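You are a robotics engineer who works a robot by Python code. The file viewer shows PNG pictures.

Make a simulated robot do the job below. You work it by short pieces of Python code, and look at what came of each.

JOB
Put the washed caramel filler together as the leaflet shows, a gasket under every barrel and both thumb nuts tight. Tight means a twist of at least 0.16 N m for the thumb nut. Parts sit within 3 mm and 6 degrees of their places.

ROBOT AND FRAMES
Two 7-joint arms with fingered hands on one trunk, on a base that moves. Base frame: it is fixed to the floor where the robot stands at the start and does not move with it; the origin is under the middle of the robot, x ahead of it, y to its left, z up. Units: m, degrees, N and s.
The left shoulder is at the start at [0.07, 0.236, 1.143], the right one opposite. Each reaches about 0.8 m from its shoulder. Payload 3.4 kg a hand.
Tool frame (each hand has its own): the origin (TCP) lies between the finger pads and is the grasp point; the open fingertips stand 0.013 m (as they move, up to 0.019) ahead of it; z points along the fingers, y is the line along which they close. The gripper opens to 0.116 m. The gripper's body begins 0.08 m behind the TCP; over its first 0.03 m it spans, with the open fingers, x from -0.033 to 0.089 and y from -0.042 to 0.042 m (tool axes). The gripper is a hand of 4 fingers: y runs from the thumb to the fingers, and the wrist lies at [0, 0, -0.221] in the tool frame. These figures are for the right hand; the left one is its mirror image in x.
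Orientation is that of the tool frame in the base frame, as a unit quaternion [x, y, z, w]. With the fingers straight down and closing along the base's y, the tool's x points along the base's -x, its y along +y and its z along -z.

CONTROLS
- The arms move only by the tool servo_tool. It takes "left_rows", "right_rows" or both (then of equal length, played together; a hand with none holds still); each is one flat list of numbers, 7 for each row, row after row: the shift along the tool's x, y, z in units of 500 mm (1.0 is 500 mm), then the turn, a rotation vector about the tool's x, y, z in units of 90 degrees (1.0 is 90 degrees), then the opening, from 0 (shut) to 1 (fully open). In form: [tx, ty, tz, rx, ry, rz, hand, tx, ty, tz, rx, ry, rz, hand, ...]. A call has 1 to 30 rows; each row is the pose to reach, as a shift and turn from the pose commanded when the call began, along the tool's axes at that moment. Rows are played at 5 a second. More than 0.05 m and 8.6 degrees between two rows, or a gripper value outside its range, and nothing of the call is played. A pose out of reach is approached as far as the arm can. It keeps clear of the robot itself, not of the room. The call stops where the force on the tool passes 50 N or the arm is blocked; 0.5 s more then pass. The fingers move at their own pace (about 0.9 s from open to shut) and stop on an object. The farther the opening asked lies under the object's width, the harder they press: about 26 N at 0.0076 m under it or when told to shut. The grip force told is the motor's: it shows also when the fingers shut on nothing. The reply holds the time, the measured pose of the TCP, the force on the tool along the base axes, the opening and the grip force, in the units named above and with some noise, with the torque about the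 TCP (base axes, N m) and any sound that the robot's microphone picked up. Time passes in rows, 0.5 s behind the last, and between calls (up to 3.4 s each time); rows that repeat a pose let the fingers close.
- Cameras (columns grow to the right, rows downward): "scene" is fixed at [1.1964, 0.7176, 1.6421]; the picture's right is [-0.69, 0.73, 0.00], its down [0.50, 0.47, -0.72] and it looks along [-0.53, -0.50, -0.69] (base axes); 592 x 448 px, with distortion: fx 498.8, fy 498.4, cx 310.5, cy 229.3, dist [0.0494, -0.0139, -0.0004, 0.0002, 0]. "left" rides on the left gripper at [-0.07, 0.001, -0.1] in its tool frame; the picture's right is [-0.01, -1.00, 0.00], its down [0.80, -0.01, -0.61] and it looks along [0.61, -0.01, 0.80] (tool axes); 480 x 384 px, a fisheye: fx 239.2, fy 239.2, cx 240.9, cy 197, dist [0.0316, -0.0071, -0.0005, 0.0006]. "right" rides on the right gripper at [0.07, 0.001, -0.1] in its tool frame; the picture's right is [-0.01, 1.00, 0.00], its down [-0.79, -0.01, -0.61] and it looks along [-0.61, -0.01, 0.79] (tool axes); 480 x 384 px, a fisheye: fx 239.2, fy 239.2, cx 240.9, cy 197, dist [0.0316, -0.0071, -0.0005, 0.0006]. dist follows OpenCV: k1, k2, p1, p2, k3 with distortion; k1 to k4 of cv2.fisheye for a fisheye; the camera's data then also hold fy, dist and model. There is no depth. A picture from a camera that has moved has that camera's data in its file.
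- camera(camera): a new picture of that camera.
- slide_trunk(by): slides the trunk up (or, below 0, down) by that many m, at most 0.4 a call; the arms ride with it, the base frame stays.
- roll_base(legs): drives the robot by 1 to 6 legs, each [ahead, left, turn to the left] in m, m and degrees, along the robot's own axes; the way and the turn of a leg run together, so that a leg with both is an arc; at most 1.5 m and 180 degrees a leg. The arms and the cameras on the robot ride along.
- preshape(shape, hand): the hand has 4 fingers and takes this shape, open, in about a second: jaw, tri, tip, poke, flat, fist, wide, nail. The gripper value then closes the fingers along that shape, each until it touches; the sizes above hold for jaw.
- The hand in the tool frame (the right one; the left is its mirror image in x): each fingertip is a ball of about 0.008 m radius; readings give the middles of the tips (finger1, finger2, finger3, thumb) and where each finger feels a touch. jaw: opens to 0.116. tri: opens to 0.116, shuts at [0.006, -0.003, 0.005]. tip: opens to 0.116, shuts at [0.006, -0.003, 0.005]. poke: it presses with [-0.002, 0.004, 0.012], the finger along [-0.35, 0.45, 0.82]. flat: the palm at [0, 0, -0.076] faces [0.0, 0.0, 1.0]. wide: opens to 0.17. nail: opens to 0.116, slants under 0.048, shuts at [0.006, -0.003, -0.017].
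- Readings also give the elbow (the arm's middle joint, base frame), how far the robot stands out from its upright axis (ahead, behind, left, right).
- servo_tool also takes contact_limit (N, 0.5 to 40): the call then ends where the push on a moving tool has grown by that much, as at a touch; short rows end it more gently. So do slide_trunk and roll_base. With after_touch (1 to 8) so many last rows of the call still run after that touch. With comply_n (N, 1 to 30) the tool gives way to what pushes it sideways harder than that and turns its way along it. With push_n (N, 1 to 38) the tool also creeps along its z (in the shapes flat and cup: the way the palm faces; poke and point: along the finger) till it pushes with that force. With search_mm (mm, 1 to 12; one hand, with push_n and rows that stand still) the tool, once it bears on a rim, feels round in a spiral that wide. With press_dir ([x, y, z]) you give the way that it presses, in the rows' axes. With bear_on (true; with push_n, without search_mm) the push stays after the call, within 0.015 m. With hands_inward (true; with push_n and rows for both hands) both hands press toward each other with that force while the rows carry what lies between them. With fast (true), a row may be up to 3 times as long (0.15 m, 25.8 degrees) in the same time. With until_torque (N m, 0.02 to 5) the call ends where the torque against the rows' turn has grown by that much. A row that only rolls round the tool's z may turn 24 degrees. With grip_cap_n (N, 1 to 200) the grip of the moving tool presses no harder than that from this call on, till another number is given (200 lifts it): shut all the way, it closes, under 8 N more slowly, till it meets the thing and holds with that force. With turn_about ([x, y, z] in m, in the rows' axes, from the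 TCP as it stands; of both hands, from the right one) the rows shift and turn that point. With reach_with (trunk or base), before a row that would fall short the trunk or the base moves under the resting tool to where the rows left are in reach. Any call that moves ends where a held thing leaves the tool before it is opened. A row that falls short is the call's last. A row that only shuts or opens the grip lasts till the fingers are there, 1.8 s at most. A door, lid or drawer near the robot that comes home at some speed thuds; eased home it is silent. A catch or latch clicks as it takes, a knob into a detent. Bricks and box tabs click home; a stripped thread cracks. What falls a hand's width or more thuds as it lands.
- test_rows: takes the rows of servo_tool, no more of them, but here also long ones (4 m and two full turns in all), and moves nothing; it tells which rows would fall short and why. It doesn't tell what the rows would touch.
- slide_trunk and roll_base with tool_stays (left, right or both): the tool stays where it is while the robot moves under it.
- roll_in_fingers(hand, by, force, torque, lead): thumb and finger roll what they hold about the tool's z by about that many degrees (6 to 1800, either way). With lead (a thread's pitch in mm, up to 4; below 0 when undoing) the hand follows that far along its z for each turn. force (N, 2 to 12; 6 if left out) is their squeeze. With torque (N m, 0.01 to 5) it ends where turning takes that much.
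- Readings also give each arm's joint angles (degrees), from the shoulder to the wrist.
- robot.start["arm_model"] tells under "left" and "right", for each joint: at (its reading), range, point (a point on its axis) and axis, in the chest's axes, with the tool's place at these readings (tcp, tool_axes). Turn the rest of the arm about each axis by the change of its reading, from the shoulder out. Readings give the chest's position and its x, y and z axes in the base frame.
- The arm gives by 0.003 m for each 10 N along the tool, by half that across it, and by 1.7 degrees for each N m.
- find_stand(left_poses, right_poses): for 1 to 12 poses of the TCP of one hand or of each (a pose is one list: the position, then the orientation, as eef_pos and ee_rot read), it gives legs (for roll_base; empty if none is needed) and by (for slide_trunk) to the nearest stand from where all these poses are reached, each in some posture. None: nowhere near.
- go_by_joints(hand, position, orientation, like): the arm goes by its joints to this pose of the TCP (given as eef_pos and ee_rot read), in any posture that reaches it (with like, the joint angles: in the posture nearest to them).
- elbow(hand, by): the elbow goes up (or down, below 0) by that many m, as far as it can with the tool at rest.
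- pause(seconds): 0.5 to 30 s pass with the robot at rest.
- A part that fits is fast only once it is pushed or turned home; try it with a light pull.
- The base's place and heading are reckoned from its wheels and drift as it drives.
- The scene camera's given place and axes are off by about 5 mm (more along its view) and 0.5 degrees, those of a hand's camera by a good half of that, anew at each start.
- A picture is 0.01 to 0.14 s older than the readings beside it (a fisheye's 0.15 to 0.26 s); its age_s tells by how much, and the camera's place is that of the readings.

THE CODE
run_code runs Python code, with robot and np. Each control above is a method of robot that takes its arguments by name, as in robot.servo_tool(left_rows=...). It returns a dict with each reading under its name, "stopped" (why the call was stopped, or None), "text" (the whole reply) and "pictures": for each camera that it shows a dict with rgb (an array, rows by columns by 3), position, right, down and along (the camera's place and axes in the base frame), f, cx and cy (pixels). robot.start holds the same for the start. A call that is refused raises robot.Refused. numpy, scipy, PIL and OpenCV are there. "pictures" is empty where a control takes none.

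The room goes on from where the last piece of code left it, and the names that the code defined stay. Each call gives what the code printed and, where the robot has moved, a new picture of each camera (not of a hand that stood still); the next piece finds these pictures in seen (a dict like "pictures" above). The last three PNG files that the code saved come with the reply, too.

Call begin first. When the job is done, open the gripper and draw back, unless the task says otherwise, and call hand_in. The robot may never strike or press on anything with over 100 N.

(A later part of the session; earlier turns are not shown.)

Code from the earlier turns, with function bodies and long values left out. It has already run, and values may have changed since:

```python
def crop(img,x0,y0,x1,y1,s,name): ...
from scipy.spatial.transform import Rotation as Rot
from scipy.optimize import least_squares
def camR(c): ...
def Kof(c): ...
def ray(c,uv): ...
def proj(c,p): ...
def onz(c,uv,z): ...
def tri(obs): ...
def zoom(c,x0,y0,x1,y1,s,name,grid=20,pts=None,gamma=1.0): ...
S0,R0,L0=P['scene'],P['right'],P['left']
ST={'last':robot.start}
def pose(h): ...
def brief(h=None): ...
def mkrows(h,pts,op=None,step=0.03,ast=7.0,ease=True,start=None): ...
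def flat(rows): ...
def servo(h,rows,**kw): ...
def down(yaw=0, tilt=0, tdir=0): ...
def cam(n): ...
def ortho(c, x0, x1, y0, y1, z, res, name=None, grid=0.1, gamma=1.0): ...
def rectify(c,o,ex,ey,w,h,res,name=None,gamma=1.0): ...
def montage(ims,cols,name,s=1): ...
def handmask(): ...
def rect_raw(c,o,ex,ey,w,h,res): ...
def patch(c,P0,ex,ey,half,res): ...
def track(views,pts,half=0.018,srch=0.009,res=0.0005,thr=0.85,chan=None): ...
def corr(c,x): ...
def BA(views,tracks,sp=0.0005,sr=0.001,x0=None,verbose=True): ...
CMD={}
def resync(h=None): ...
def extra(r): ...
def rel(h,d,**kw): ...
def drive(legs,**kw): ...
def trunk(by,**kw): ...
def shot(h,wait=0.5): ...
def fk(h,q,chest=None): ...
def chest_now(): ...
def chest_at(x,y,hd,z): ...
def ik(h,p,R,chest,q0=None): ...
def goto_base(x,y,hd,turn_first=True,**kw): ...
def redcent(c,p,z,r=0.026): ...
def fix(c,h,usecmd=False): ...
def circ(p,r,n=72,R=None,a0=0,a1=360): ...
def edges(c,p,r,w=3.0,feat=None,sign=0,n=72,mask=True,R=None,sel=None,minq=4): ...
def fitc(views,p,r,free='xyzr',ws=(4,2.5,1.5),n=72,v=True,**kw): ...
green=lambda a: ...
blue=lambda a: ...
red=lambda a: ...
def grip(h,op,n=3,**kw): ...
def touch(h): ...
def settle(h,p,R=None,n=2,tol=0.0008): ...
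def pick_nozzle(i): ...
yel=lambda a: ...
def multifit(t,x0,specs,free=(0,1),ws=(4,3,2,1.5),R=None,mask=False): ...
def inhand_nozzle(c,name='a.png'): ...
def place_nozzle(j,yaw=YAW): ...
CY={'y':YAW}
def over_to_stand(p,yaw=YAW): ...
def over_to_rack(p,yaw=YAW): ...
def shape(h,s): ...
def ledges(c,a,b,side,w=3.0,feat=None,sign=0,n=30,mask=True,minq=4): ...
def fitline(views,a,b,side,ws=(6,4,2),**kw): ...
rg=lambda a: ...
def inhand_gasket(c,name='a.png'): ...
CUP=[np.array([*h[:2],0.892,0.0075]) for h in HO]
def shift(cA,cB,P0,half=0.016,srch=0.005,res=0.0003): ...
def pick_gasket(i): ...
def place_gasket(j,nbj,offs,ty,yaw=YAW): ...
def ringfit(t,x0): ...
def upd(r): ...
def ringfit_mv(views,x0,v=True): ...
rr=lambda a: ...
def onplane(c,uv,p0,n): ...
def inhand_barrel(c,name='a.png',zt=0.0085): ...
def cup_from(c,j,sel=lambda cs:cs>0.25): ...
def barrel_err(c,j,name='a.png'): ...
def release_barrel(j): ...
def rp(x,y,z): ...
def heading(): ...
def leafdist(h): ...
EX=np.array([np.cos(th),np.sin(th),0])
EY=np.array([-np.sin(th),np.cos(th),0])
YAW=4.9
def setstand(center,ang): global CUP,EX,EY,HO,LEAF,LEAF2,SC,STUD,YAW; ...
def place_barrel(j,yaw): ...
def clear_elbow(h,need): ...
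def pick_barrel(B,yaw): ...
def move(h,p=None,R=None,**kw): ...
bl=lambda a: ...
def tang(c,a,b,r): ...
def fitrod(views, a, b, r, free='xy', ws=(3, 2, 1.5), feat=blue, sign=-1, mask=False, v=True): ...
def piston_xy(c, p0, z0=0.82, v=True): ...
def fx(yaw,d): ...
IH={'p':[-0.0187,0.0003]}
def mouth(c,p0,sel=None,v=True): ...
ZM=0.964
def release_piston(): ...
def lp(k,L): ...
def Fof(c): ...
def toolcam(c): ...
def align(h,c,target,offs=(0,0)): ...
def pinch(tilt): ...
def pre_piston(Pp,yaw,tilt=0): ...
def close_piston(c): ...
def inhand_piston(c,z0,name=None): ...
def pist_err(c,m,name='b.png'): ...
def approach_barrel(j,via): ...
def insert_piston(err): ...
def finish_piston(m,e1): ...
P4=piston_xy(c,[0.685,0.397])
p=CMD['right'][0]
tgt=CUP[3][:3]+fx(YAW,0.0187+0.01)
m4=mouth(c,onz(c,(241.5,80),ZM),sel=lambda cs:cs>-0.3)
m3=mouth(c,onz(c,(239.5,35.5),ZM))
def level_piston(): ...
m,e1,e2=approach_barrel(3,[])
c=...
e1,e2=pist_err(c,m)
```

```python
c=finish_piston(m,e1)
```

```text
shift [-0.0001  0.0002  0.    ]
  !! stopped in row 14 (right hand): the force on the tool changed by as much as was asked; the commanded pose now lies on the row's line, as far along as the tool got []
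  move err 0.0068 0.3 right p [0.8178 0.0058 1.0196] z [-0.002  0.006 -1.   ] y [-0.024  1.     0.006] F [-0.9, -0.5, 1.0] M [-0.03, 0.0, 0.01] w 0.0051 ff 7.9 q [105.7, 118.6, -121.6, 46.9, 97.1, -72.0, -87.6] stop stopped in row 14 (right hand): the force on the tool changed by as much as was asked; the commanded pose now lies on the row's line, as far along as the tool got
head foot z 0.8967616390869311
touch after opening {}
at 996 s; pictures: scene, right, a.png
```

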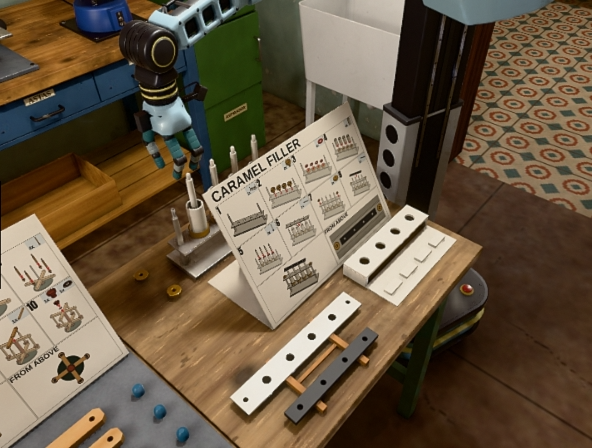

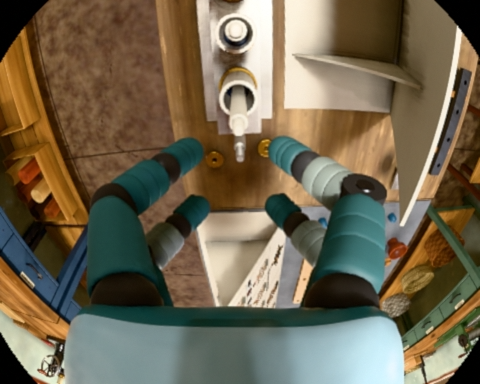

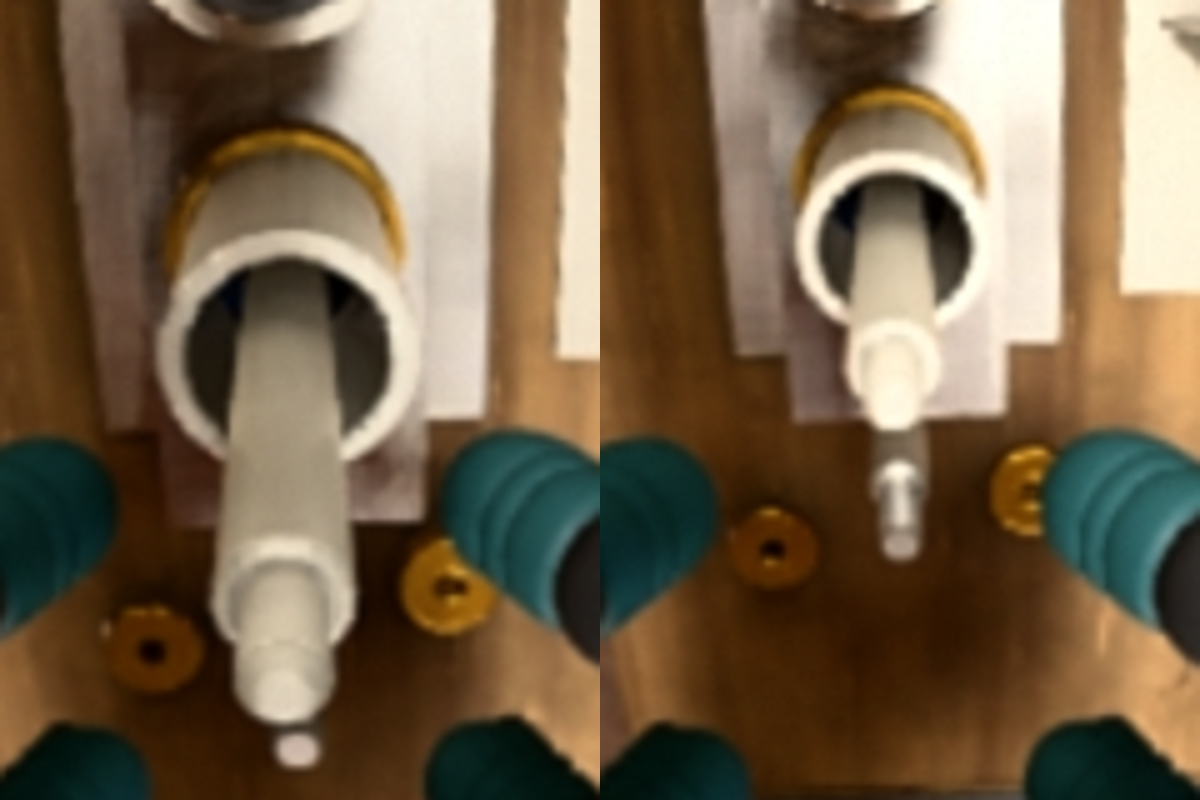

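```python
Z=[]
for p,yw in [([0.76,-0.04,1.085],3),([0.76,0.015,1.085],-87),([0.66,0.01,1.085],-87),([0.63,-0.04,1.085],3),([0.72,-0.03,1.085],-177)]:
    move('right',p,down(yw),via=[(None,down(-87))] if yw==-177 else [],v=False); Z.append(fix(shot('right'),'right')); print(ST['last']['right_joint angles'],leafdist('right'))
CY['y']=-177
montage([zoom(k,100,0,380,280,2,None,grid=0) for k in Z],3,'a.png')
```

```text
[91.1, 137.2, -103.1, 70.4, 93.5, -78.0, -85.2] [0.29  0.27  0.154]
[87.3, 135.4, -103.0, 79.2, 94.9, -75.4, 14.4] [0.295 0.242 0.099]
[52.9, 146.6, -107.7, 105.5, 117.2, -47.7, 14.7] [0.32 0.24 0.1 ]
[36.1, 146.7, -115.6, 106.2, 144.1, -35.4, -100.3] [0.32  0.267 0.145]
[40.0, 133.9, -110.5, 85.4, 145.1, -45.7, 82.3] [0.32  0.262 0.141]
at 1016 s; pictures: scene, right, a.png
```

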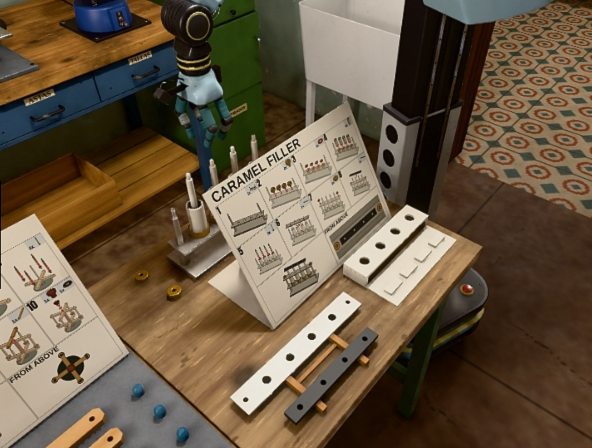

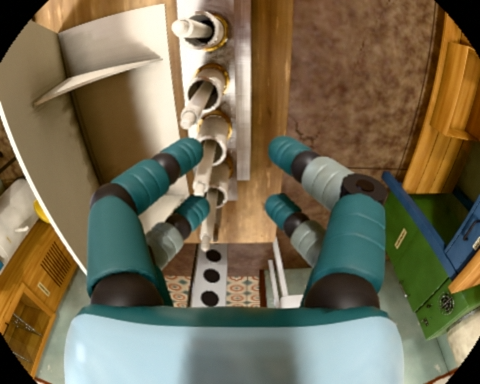

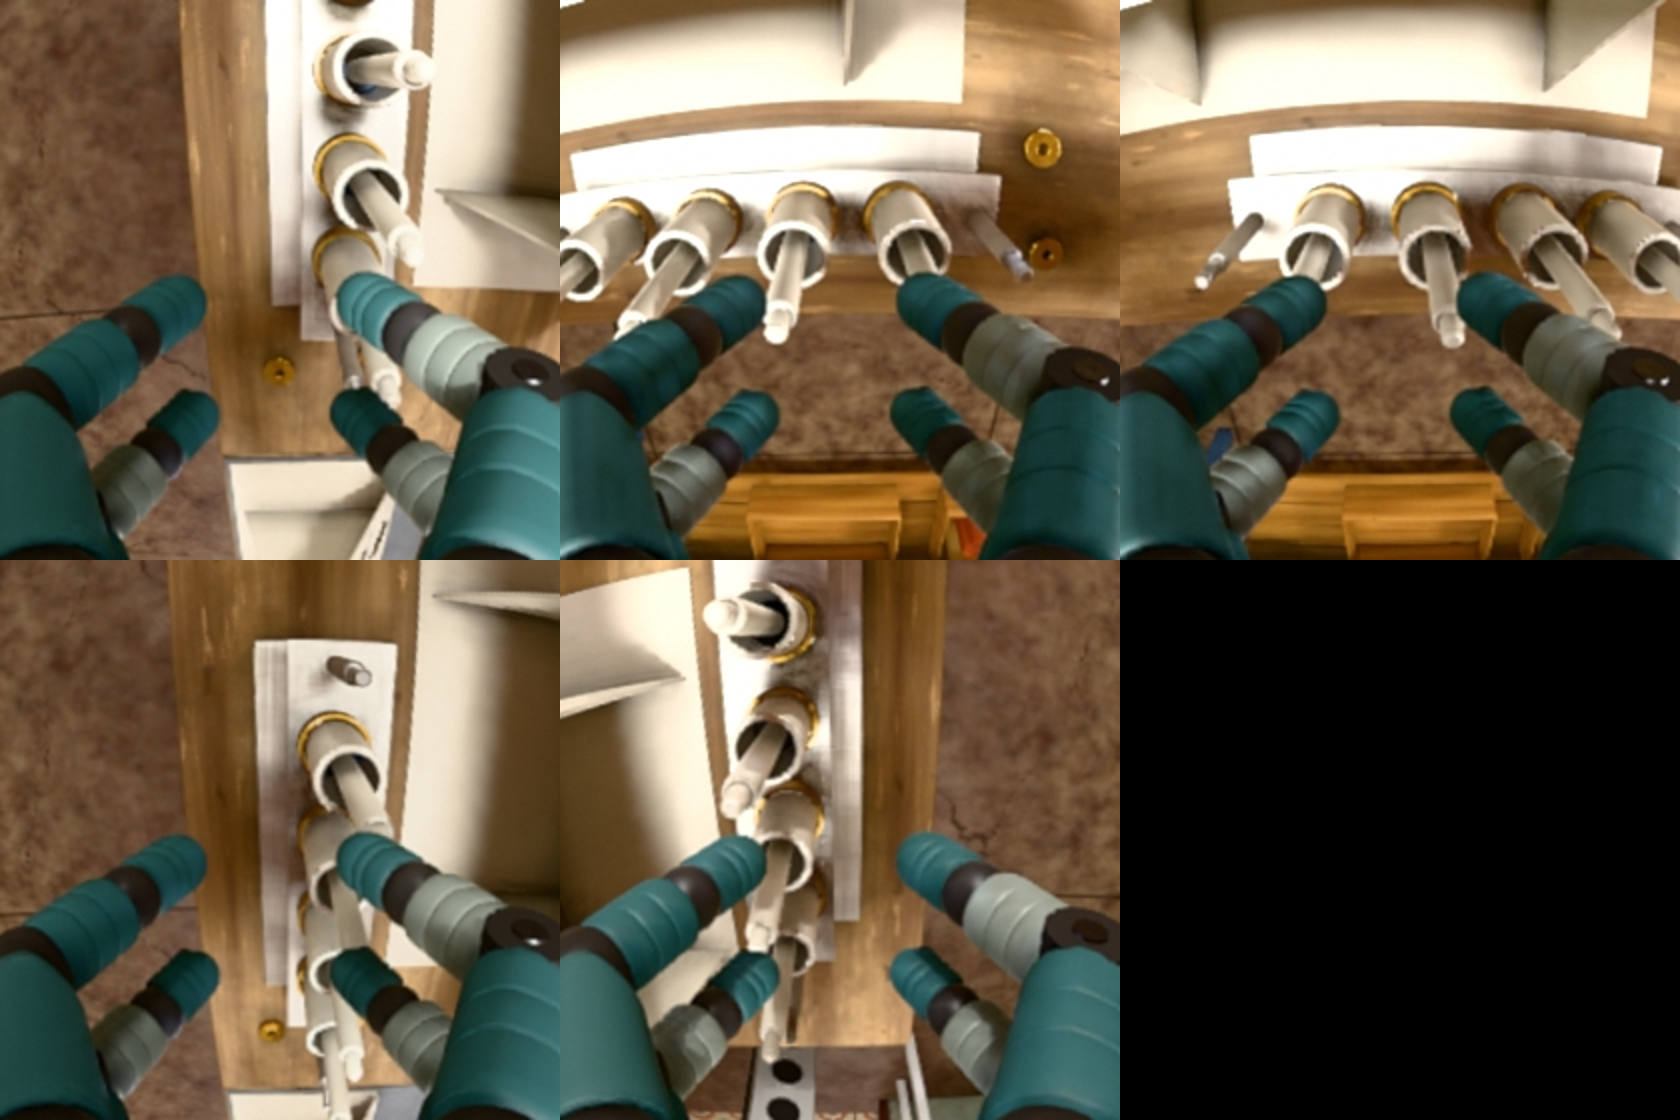

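```python
move('right',[0.74,0.0,1.12],down(-87),v=False); CY['y']=-87
shape('right','wide')
Z=[]
for p,R in [([0.74,0.02,1.11],down(-87)),([0.68,0.015,1.11],down(-87)),([0.71,-0.03,1.10],down(-87,15,93))]:
    move('right',p,R,v=False); Z.append(fix(shot('right'),'right')); print(ST['last']['right_joint angles'],leafdist('right'))
montage([zoom(k,80,60,400,260,4,None,grid=20) for k in Z],1,'a.png')
```

```text
[53.6, 136.1, -100.3, 86.8, 122.6, -58.3, 10.4] [0.32  0.263 0.095]
[50.3, 146.4, -102.7, 102.6, 121.4, -51.7, 12.9] [0.319 0.263 0.096]
[69.5, 143.6, -110.4, 77.9, 131.9, -65.1, -10.6] [0.315 0.301 0.14 ]
at 1026 s; pictures: scene, right
```

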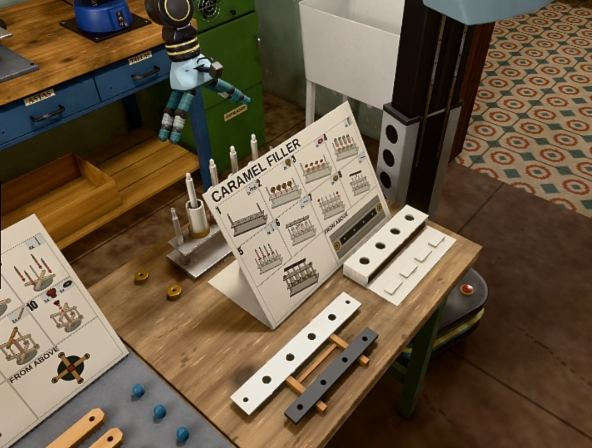

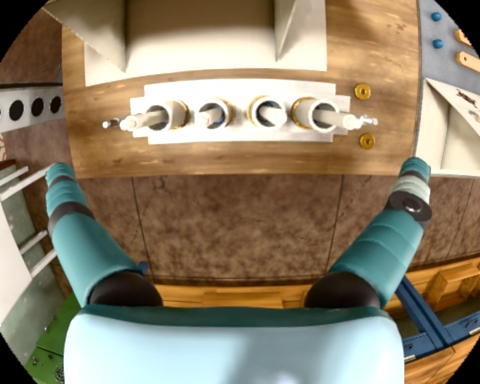

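```python
def sc(p): return np.array([(np.array(p)[:2]-SC[:2])@EX[:2],(np.array(p)[:2]-SC[:2])@EY[:2]])*1e3
def rodtop(views,j,p0=None):
    p0=CUP[j][:2] if p0 is None else p0
    x=np.array([p0[0],p0[1],1.0275])
    for w in (4,3,2,1.5):
        E=[]
        for c in views:
            for dz,r,se in [(0,0.0064,lambda cs:(cs<0.1)&(cs>-0.55)),(0.0125,0.0041,lambda cs:cs<0.0)]:
                i,uv,nr=edges(c,x+[0,0,dz],r,w,feat=blue,sign=-1,mask=False,sel=se,n=48,minq=8); E.append((c,dz,r,i,uv,nr))
        L=[(c,[ledges(c,p,q,s,w,feat=blue,sign=-1,mask=False,n=12,minq=8) for p,q,s in tang(c,x-[0,0,0.025],x,0.0064)]) for c in views]
        def f(y):
            xx=np.r_[y,x[2]]; out=[((proj(c,circ(xx+[0,0,dz],r,48)[i]).reshape(-1,2)-uv)*nr).sum(1) for c,dz,r,i,uv,nr in E if len(i)]
            for c,e in L:
                for (p,q,s),(t,uv,nr) in zip(tang(c,xx-[0,0,0.025],xx,0.0064),e):
                    if len(t)>1: out.append(((proj(c,p+t[:,None]*(q-p))-uv)*nr).sum(1))
            return np.concatenate(out+[(y-x[:2])*20])
        s=least_squares(f,x[:2],loss='cauchy',f_scale=max(0.4,w/4),x_scale=.001); x[:2]=s.x
    return x,len(s.fun),np.median(abs(s.fun)).round(2)
RT=[]
for k in (0,1):
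    row=[rodtop([Z[k]],j) for j in range(4)]; RT.append(row); print([(sc(x).round(1).tolist(),n,e) for x,n,e in row])
    print('  mouths',[sc(mouth(Z[k],CUP[j],sel=lambda cs:cs>-0.6,v=False)).round(1).tolist() for j in range(4)])
ims=[]
for k in (0,1):
    pts=np.vstack([proj(Z[k],circ(x+[0,0,dz],r,12)) for x,_,_ in RT[k] for dz,r in [(0,0.0064),(0.0125,0.0041)]])
    ims.append(zoom(Z[k],80,95,400,175,5.5,None,grid=20,pts=pts))
ims.append(zoom(Z[2],80,85,400,165,5.5,None,grid=20,pts=np.vstack([proj(Z[2],circ(x+[0,0,dz],r,12)) for x,_,_ in RT[0] for dz,r in [(0,0.0064),(0.0125,0.0041)]])))
montage(ims,1,'a.png')
```

```text
[([-91.5, -0.4], 61, np.float64(0.19)), ([-29.8, -1.9], 60, np.float64(0.22)), ([30.1, 0.2], 60, np.float64(0.26)), ([91.6, -0.6], 61, np.float64(0.19))]
  mouths [[-89.8, -0.2], [-29.9, -1.3], [30.4, 0.4], [90.7, 0.5]]
[([-89.6, -0.4], 61, np.float64(0.17)), ([-28.1, -2.0], 61, np.float64(0.39)), ([31.9, -0.2], 59, np.float64(0.25)), ([93.6, -1.0], 59, np.float64(0.13))]
  mouths [[-88.9, -0.3], [-28.9, -1.2], [31.4, 0.5], [91.8, 0.5]]
at 1026 s; pictures: a.png
```

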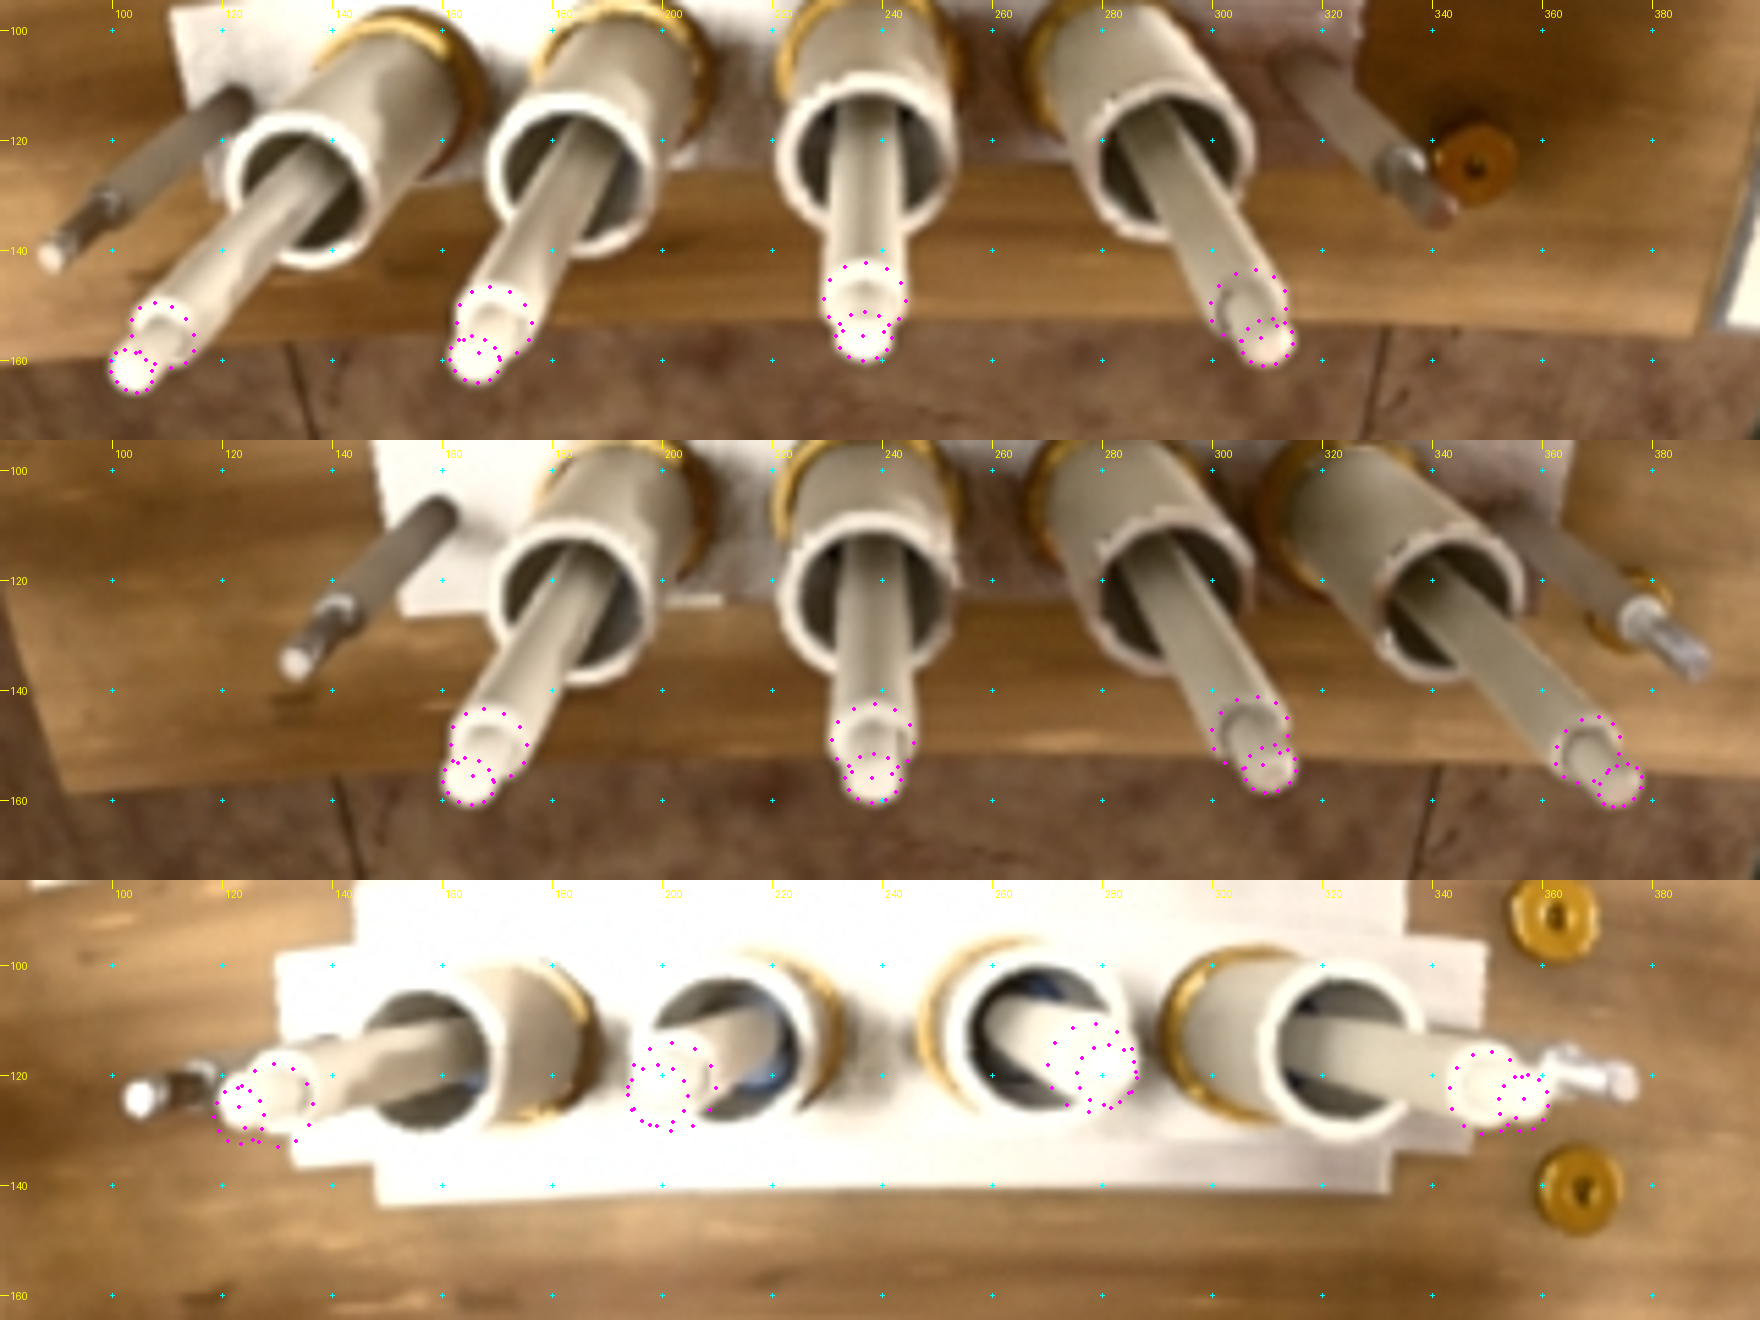

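```python
move('right',[0.72,0.0,1.2],down(-60),v=False); shape('right','jaw')
move('right',[0.62,0.25,1.2],down(3)); CY['y']=3
goto_base(0.055,0.38,heading()); upd(robot.pause(seconds=1.0)); resync(); brief('right')
trunk(-0.09)
PL=[]
for p,yw in [([0.78,0.36,1.0],2),([0.80,0.37,0.97],-88),([0.79,0.38,0.97],50)]:
    move('right',p,down(yw),v=True); PL.append(fix(shot('right'),'right')); print(leafdist('right'))
CY['y']=50
montage([ortho(k,0.65,1.02,0.29,0.48,0.84,0.0005,None,grid=0.02) for k in PL],3,'a.png')
```

```text
!! None ['right hand out of reach, approached as far as the arm can: row 2 (row 2: joint 2, 5 at its end (1 is at the shoulder); short by 0.01 m and 2.0 degrees)']
  move err 0.2524 59.1 right p [0.7156 0.0164 1.1999] z [-0.01  -0.006 -1.   ] y [ 0.829  0.558 -0.012] F [-1.0, 0.7, 0.2] M [0.02, -0.01, -0.03] w 0.1162 ff 0.0 q [16.8, 146.7, -95.6, 93.0, 162.6, -54.1, -43.6] stop None
Traceback (most recent call last):
  File "code105", line 3, in <module>
    move('right',[0.62,0.25,1.2],down(3)); CY['y']=3
    ~~~~^^^^^^^^^^^^^^^^^^^^^^^^^^^^^^^^^
  File "code78", line 5, in move
    if 'short by' in r['text'] or (r['stopped'] and 'contact_limit' not in kw): raise RuntimeError('move not completed')
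                                                                                ^^^^^^^^^^^^^^^^^^^^^^^^^^^^^^^^^^^^^^^^
RuntimeError: move not completed
at 1030 s; pictures: scene, right
```

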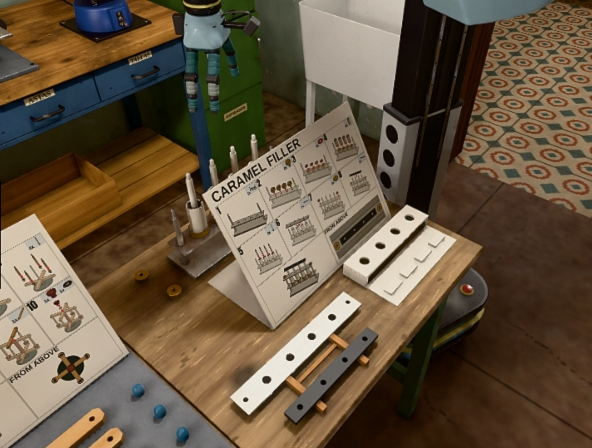

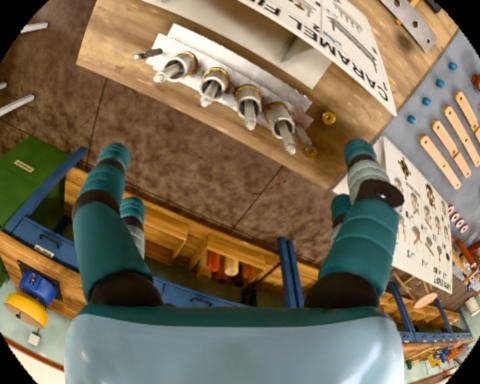

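```python
try:
    move('right',[0.77,0.07,1.22])
except RuntimeError: pass
for i in range(3):
    r=upd(robot.elbow(hand='right',by=-0.06)); print(r['right_joint angles'],r['right_elbow'],leafdist('right'))
    if r['right_elbow'][2]<1.42: break
resync()
```

```text
move err 0.0019 0.0 right p [0.7695 0.0718 1.22  ] z [-0.01  -0.006 -1.   ] y [ 0.829  0.558 -0.012] F [-0.7, 0.6, 0.5] M [-0.02, -0.02, -0.01] w 0.1162 ff 0.0 q [23.6, 138.8, -82.3, 80.8, 147.9, -65.2, -27.7] stop None
[52.8, 135.3, -78.9, 80.9, 118.3, -79.5, -13.8] [0.4786, -0.0112, 1.4876] [0.32  0.357 0.14 ]
[73.9, 132.3, -78.2, 80.9, 100.7, -92.0, -9.4] [0.4819, -0.0322, 1.4293] [0.312 0.357 0.14 ]
[94.1, 129.2, -77.6, 80.6, 84.8, -105.3, -8.8] [0.4926, -0.0305, 1.3685] [0.284 0.309 0.14 ]
at 1036 s; pictures: scene, right
```

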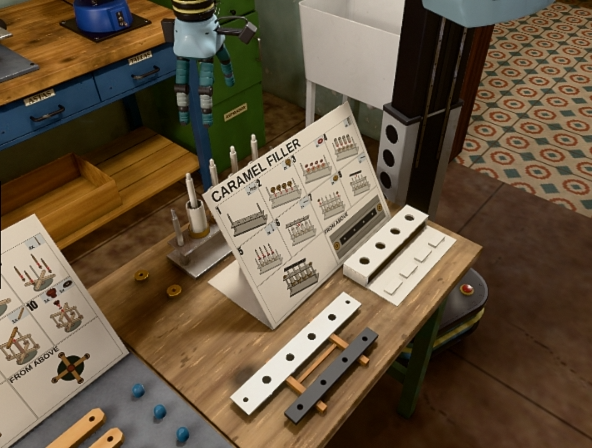

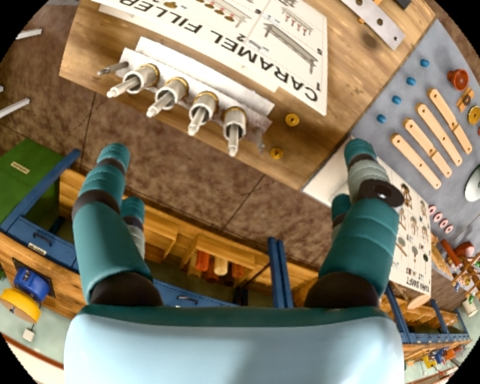

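```python
move('right',[0.66,0.27,1.2],down(3)); CY['y']=3
goto_base(0.05,0.38,heading()); upd(robot.pause(seconds=1.0)); resync(); brief('right')
trunk(-0.09)
PL=[]
for p,yw in [([0.78,0.36,1.0],2),([0.80,0.37,0.97],-88),([0.79,0.38,0.97],50)]:
    move('right',p,down(yw),v=True); PL.append(fix(shot('right'),'right')); print(leafdist('right'))
CY['y']=50
montage([ortho(k,0.65,1.02,0.29,0.48,0.84,0.0005,None,grid=0.02) for k in PL],3,'a.png')
```

```text
move err 0.0014 0.5 right p [0.659  0.2706 1.2008] z [ 0.002  0.002 -1.   ] y [-0.06   0.998  0.002] F [0.0, -0.2, -0.2] M [0.0, 0.0, 0.0] w 0.1162 ff 0.2 q [86.7, 120.9, -78.1, 113.9, 95.2, -97.4, -25.1] stop None
base [0.0539, 0.3766, 74.4] None [0.453, 0.263, 0.549, 0.599]
right p [0.6512 0.4782 1.2009] z [-0.     0.002 -1.   ] y [-0.054  0.999  0.002] F [-1.0, -0.1, 0.1] M [0.0, 0.0, 0.0] w 0.1162 ff 0.1 q [86.7, 120.8, -78.2, 113.7, 95.2, -97.3, -25.2] stop None
chest [0.0564, 0.3822, 1.2785] None
  move err 0.0046 0.5 right p [0.7802 0.3563 0.9972] z [-0.002  0.006 -1.   ] y [-0.04   0.999  0.006] F [0.7, -0.3, 0.2] M [0.02, 0.04, -0.03] w 0.1162 ff 0.0 q [85.3, 119.0, -98.4, 78.9, 94.9, -78.1, -58.5] stop None
[0.222 0.222 0.167]
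  move err 0.0025 0.1 right p [0.7994 0.3709 0.9678] z [ 0.001  0.001 -1.   ] y [0.999 0.034 0.001] F [0.5, -0.2, 0.0] M [0.03, 0.0, 0.0] w 0.1162 ff 0.0 q [82.8, 111.8, -103.0, 70.5, 99.4, -72.3, 29.5] stop None
[0.236 0.236 0.164]
  move err 0.0025 0.4 right p [0.7914 0.3795 0.968 ] z [-0.004 -0.006 -1.   ] y [-0.767  0.642 -0.001] F [-0.4, -0.1, -0.2] M [-0.01, 0.0, -0.02] w 0.1162 ff 0.1 q [85.1, 112.8, -102.8, 74.0, 96.6, -74.2, -105.4] stop None
[0.228 0.228 0.172]
at 1056 s; pictures: scene, right, left, a.png
```

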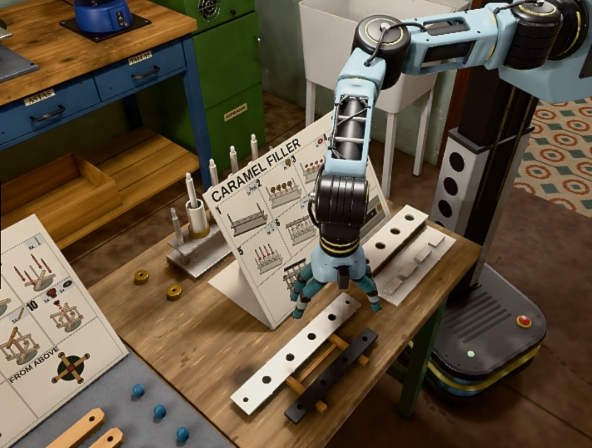

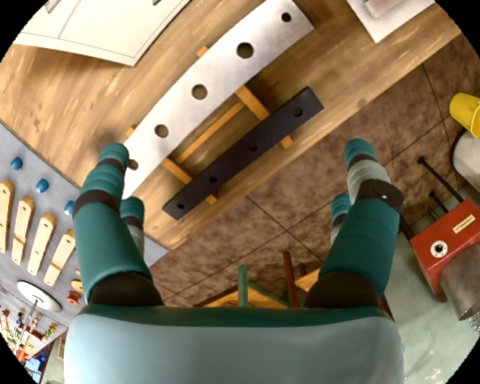

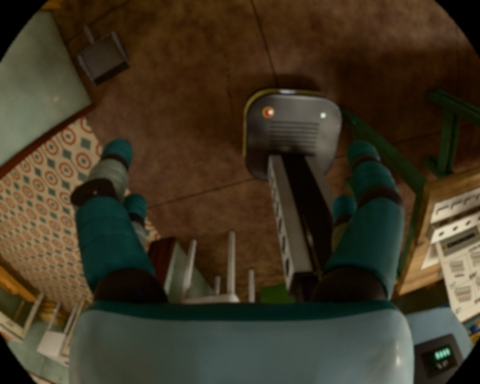

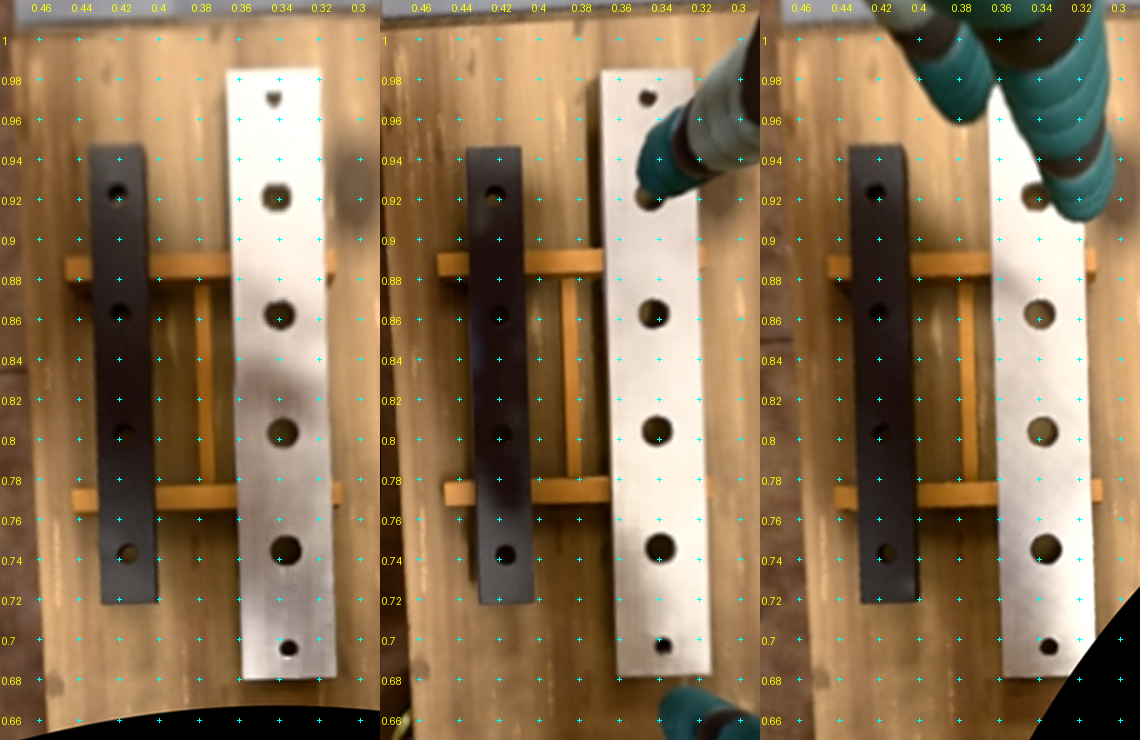

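```python
PH=[fitc(PL,[x_,y_,0.837],r_,feat=green,sign=1,ws=(4,3,2,1.5)) for x_,y_,r_ in [(0.696,0.336,0.0048),(0.745,0.338,0.008),(0.804,0.339,0.008),(0.863,0.3405,0.008),(0.922,0.342,0.008),(0.971,0.343,0.0048)]]
PH=np.array(PH); print(np.diff(PH[:,0]))
BH=[fitc(PL,[x_,y_,0.839],0.005,feat=green,sign=1,ws=(3,2,1.5),minq=2) for x_,y_ in [(0.743,0.416),(0.924,0.421)]]
ang=np.arctan2(PH[4,1]-PH[1,1],PH[4,0]-PH[1,0]); pc=PH[1:5,:3].mean(0); print('plate',pc,np.degrees(ang))
px=np.array([np.cos(ang),np.sin(ang),0]); py=np.array([-np.sin(ang),np.cos(ang),0])
fitline([PL[0],PL[2]],pc-0.12*px-0.024*py,pc+0.1*px-0.024*py,-py,feat=blue,sign=-1,ws=(4,3,2))
fitline([PL[0],PL[1],PL[2]],pc-0.12*px+0.024*py,pc+0.1*px+0.024*py,py,feat=blue,sign=-1,ws=(4,3,2))
u=proj(PL[1],pc).astype(int); zoom(PL[1],u[0]-130,u[1]-110,u[0]+90,u[1]+40,6,'a.png',gamma=0.6)
zoom(S0,220,280,400,440,7,'b.png')
```

```text
fit [0.6958 0.3357 0.8351 0.0044] n 200 med px 0.24
fit [0.7455 0.3372 0.8353 0.0079] n 220 med px 0.22
fit [0.8054 0.3389 0.835  0.0078] n 220 med px 0.30
fit [0.8656 0.3404 0.8346 0.0078] n 220 med px 0.27
fit [0.9232 0.3417 0.838  0.0073] n 76 med px 0.11
fit [0.9725 0.3432 0.8385 0.0037] n 76 med px 0.14
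[0.0498 0.0599 0.0602 0.0575 0.0493]
fit [0.7432 0.4168 0.8396 0.0052] n 220 med px 0.25
fit [0.9229 0.4217 0.8413 0.0042] n 194 med px 0.28
plate [0.8349 0.3396 0.8357] 1.4599532394653134
line [0.7156 0.3131 0.8406] [0.9355 0.3192 0.8406] 53 0.11
line [0.7144 0.3604 0.8339] [0.9343 0.3662 0.8339] 90 0.18
at 1056 s; pictures: a.png, b.png
```

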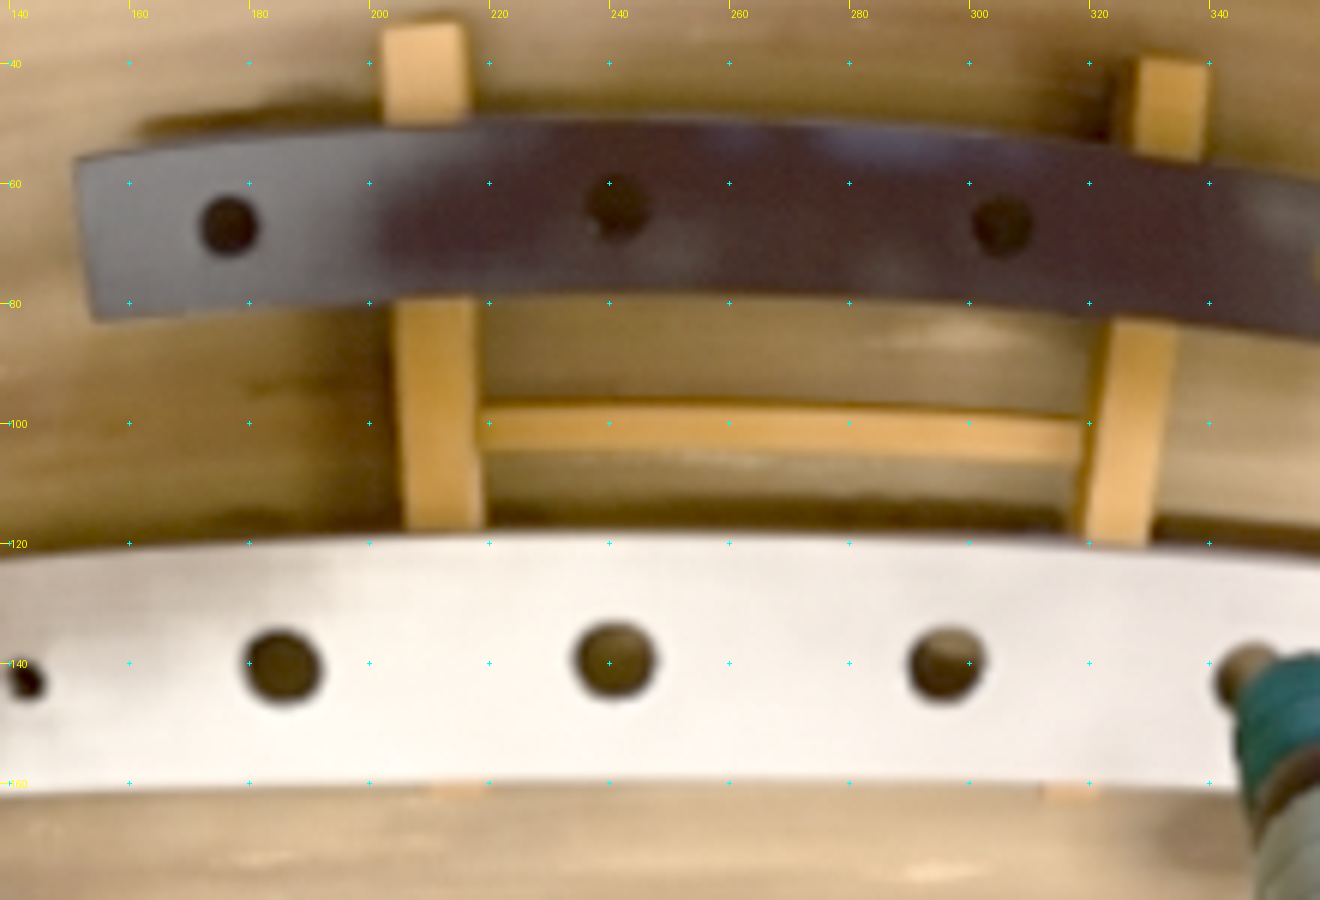

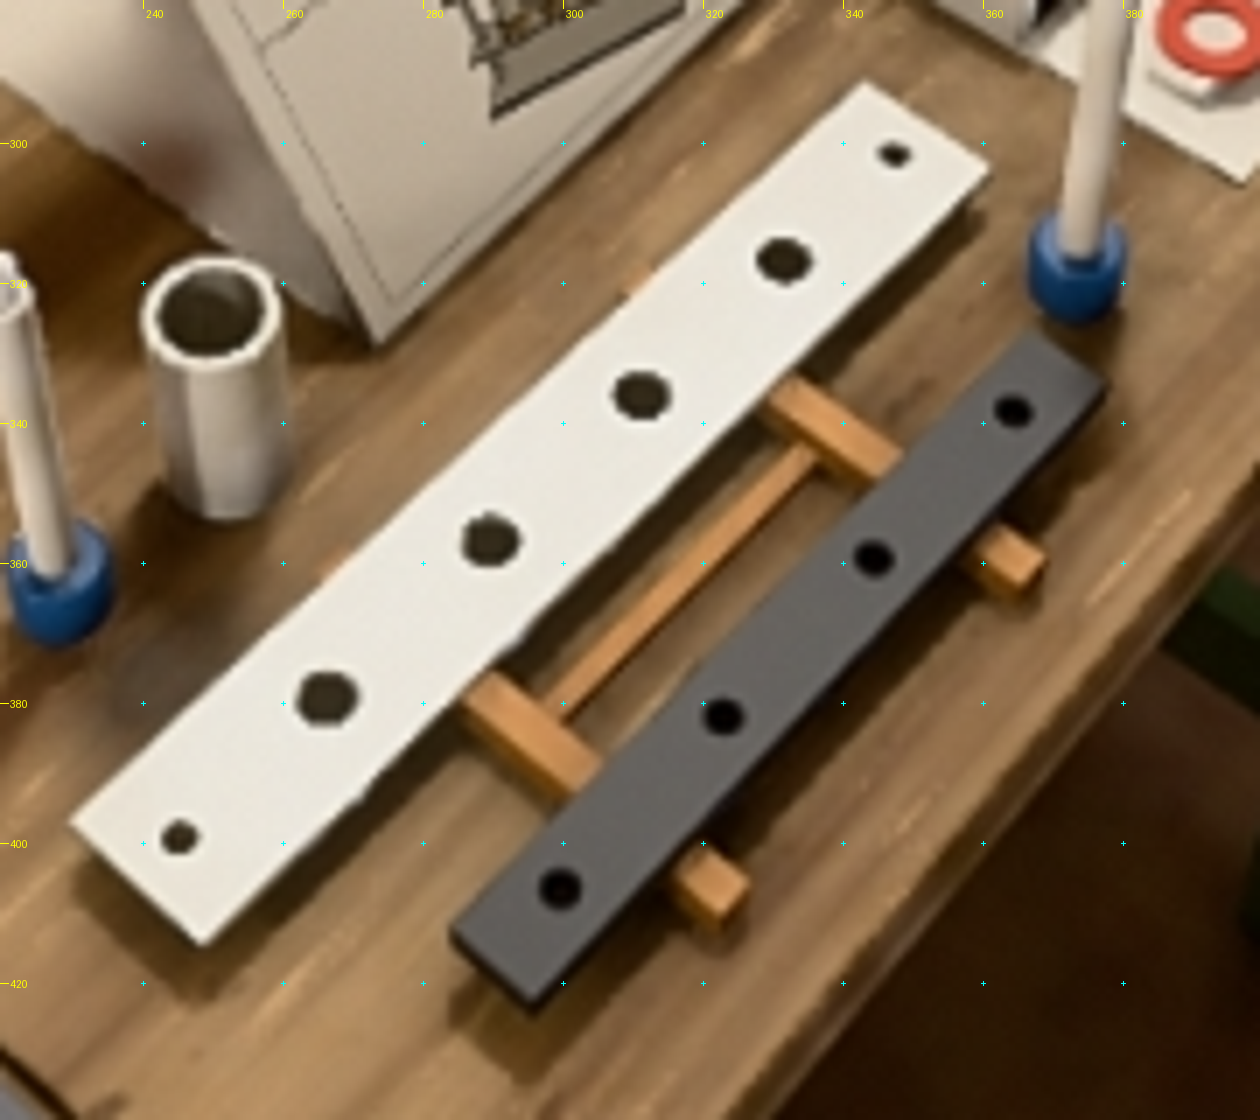

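```python
import inspect
c=fix(shot('right'),'right')
s=cam('scene')
from PIL import Image
Image.fromarray(c['rgb']).resize((960,768),Image.LANCZOS).save('r.png')
Image.fromarray(s['rgb']).resize((1184,896),Image.LANCZOS).save('s.png')
print(c.keys())
print(SC,YAW,CUP,STUD)
print(len(PL))
```

```text
dict_keys(['position', 'right', 'down', 'along', 'f', 'cx', 'cy', 'fy', 'dist', 'model', 'age_s', 'rgb', 'tp', 'tR', 'base', 'cmd'])
[0.7102 0.0008 0.    ] 3.2 [array([ 0.6203, -0.0042,  0.892 ,  0.0075]), array([ 0.6802, -0.0009,  0.892 ,  0.0075]), array([0.7401, 0.0025, 0.892 , 0.0075]), array([0.8   , 0.0058, 0.892 , 0.0075])] [array([ 0.5704, -0.007 ,  0.985 ]), array([0.85  , 0.0086, 0.985 ])]
3
at 1056 s; pictures: scene, r.png, s.png
```

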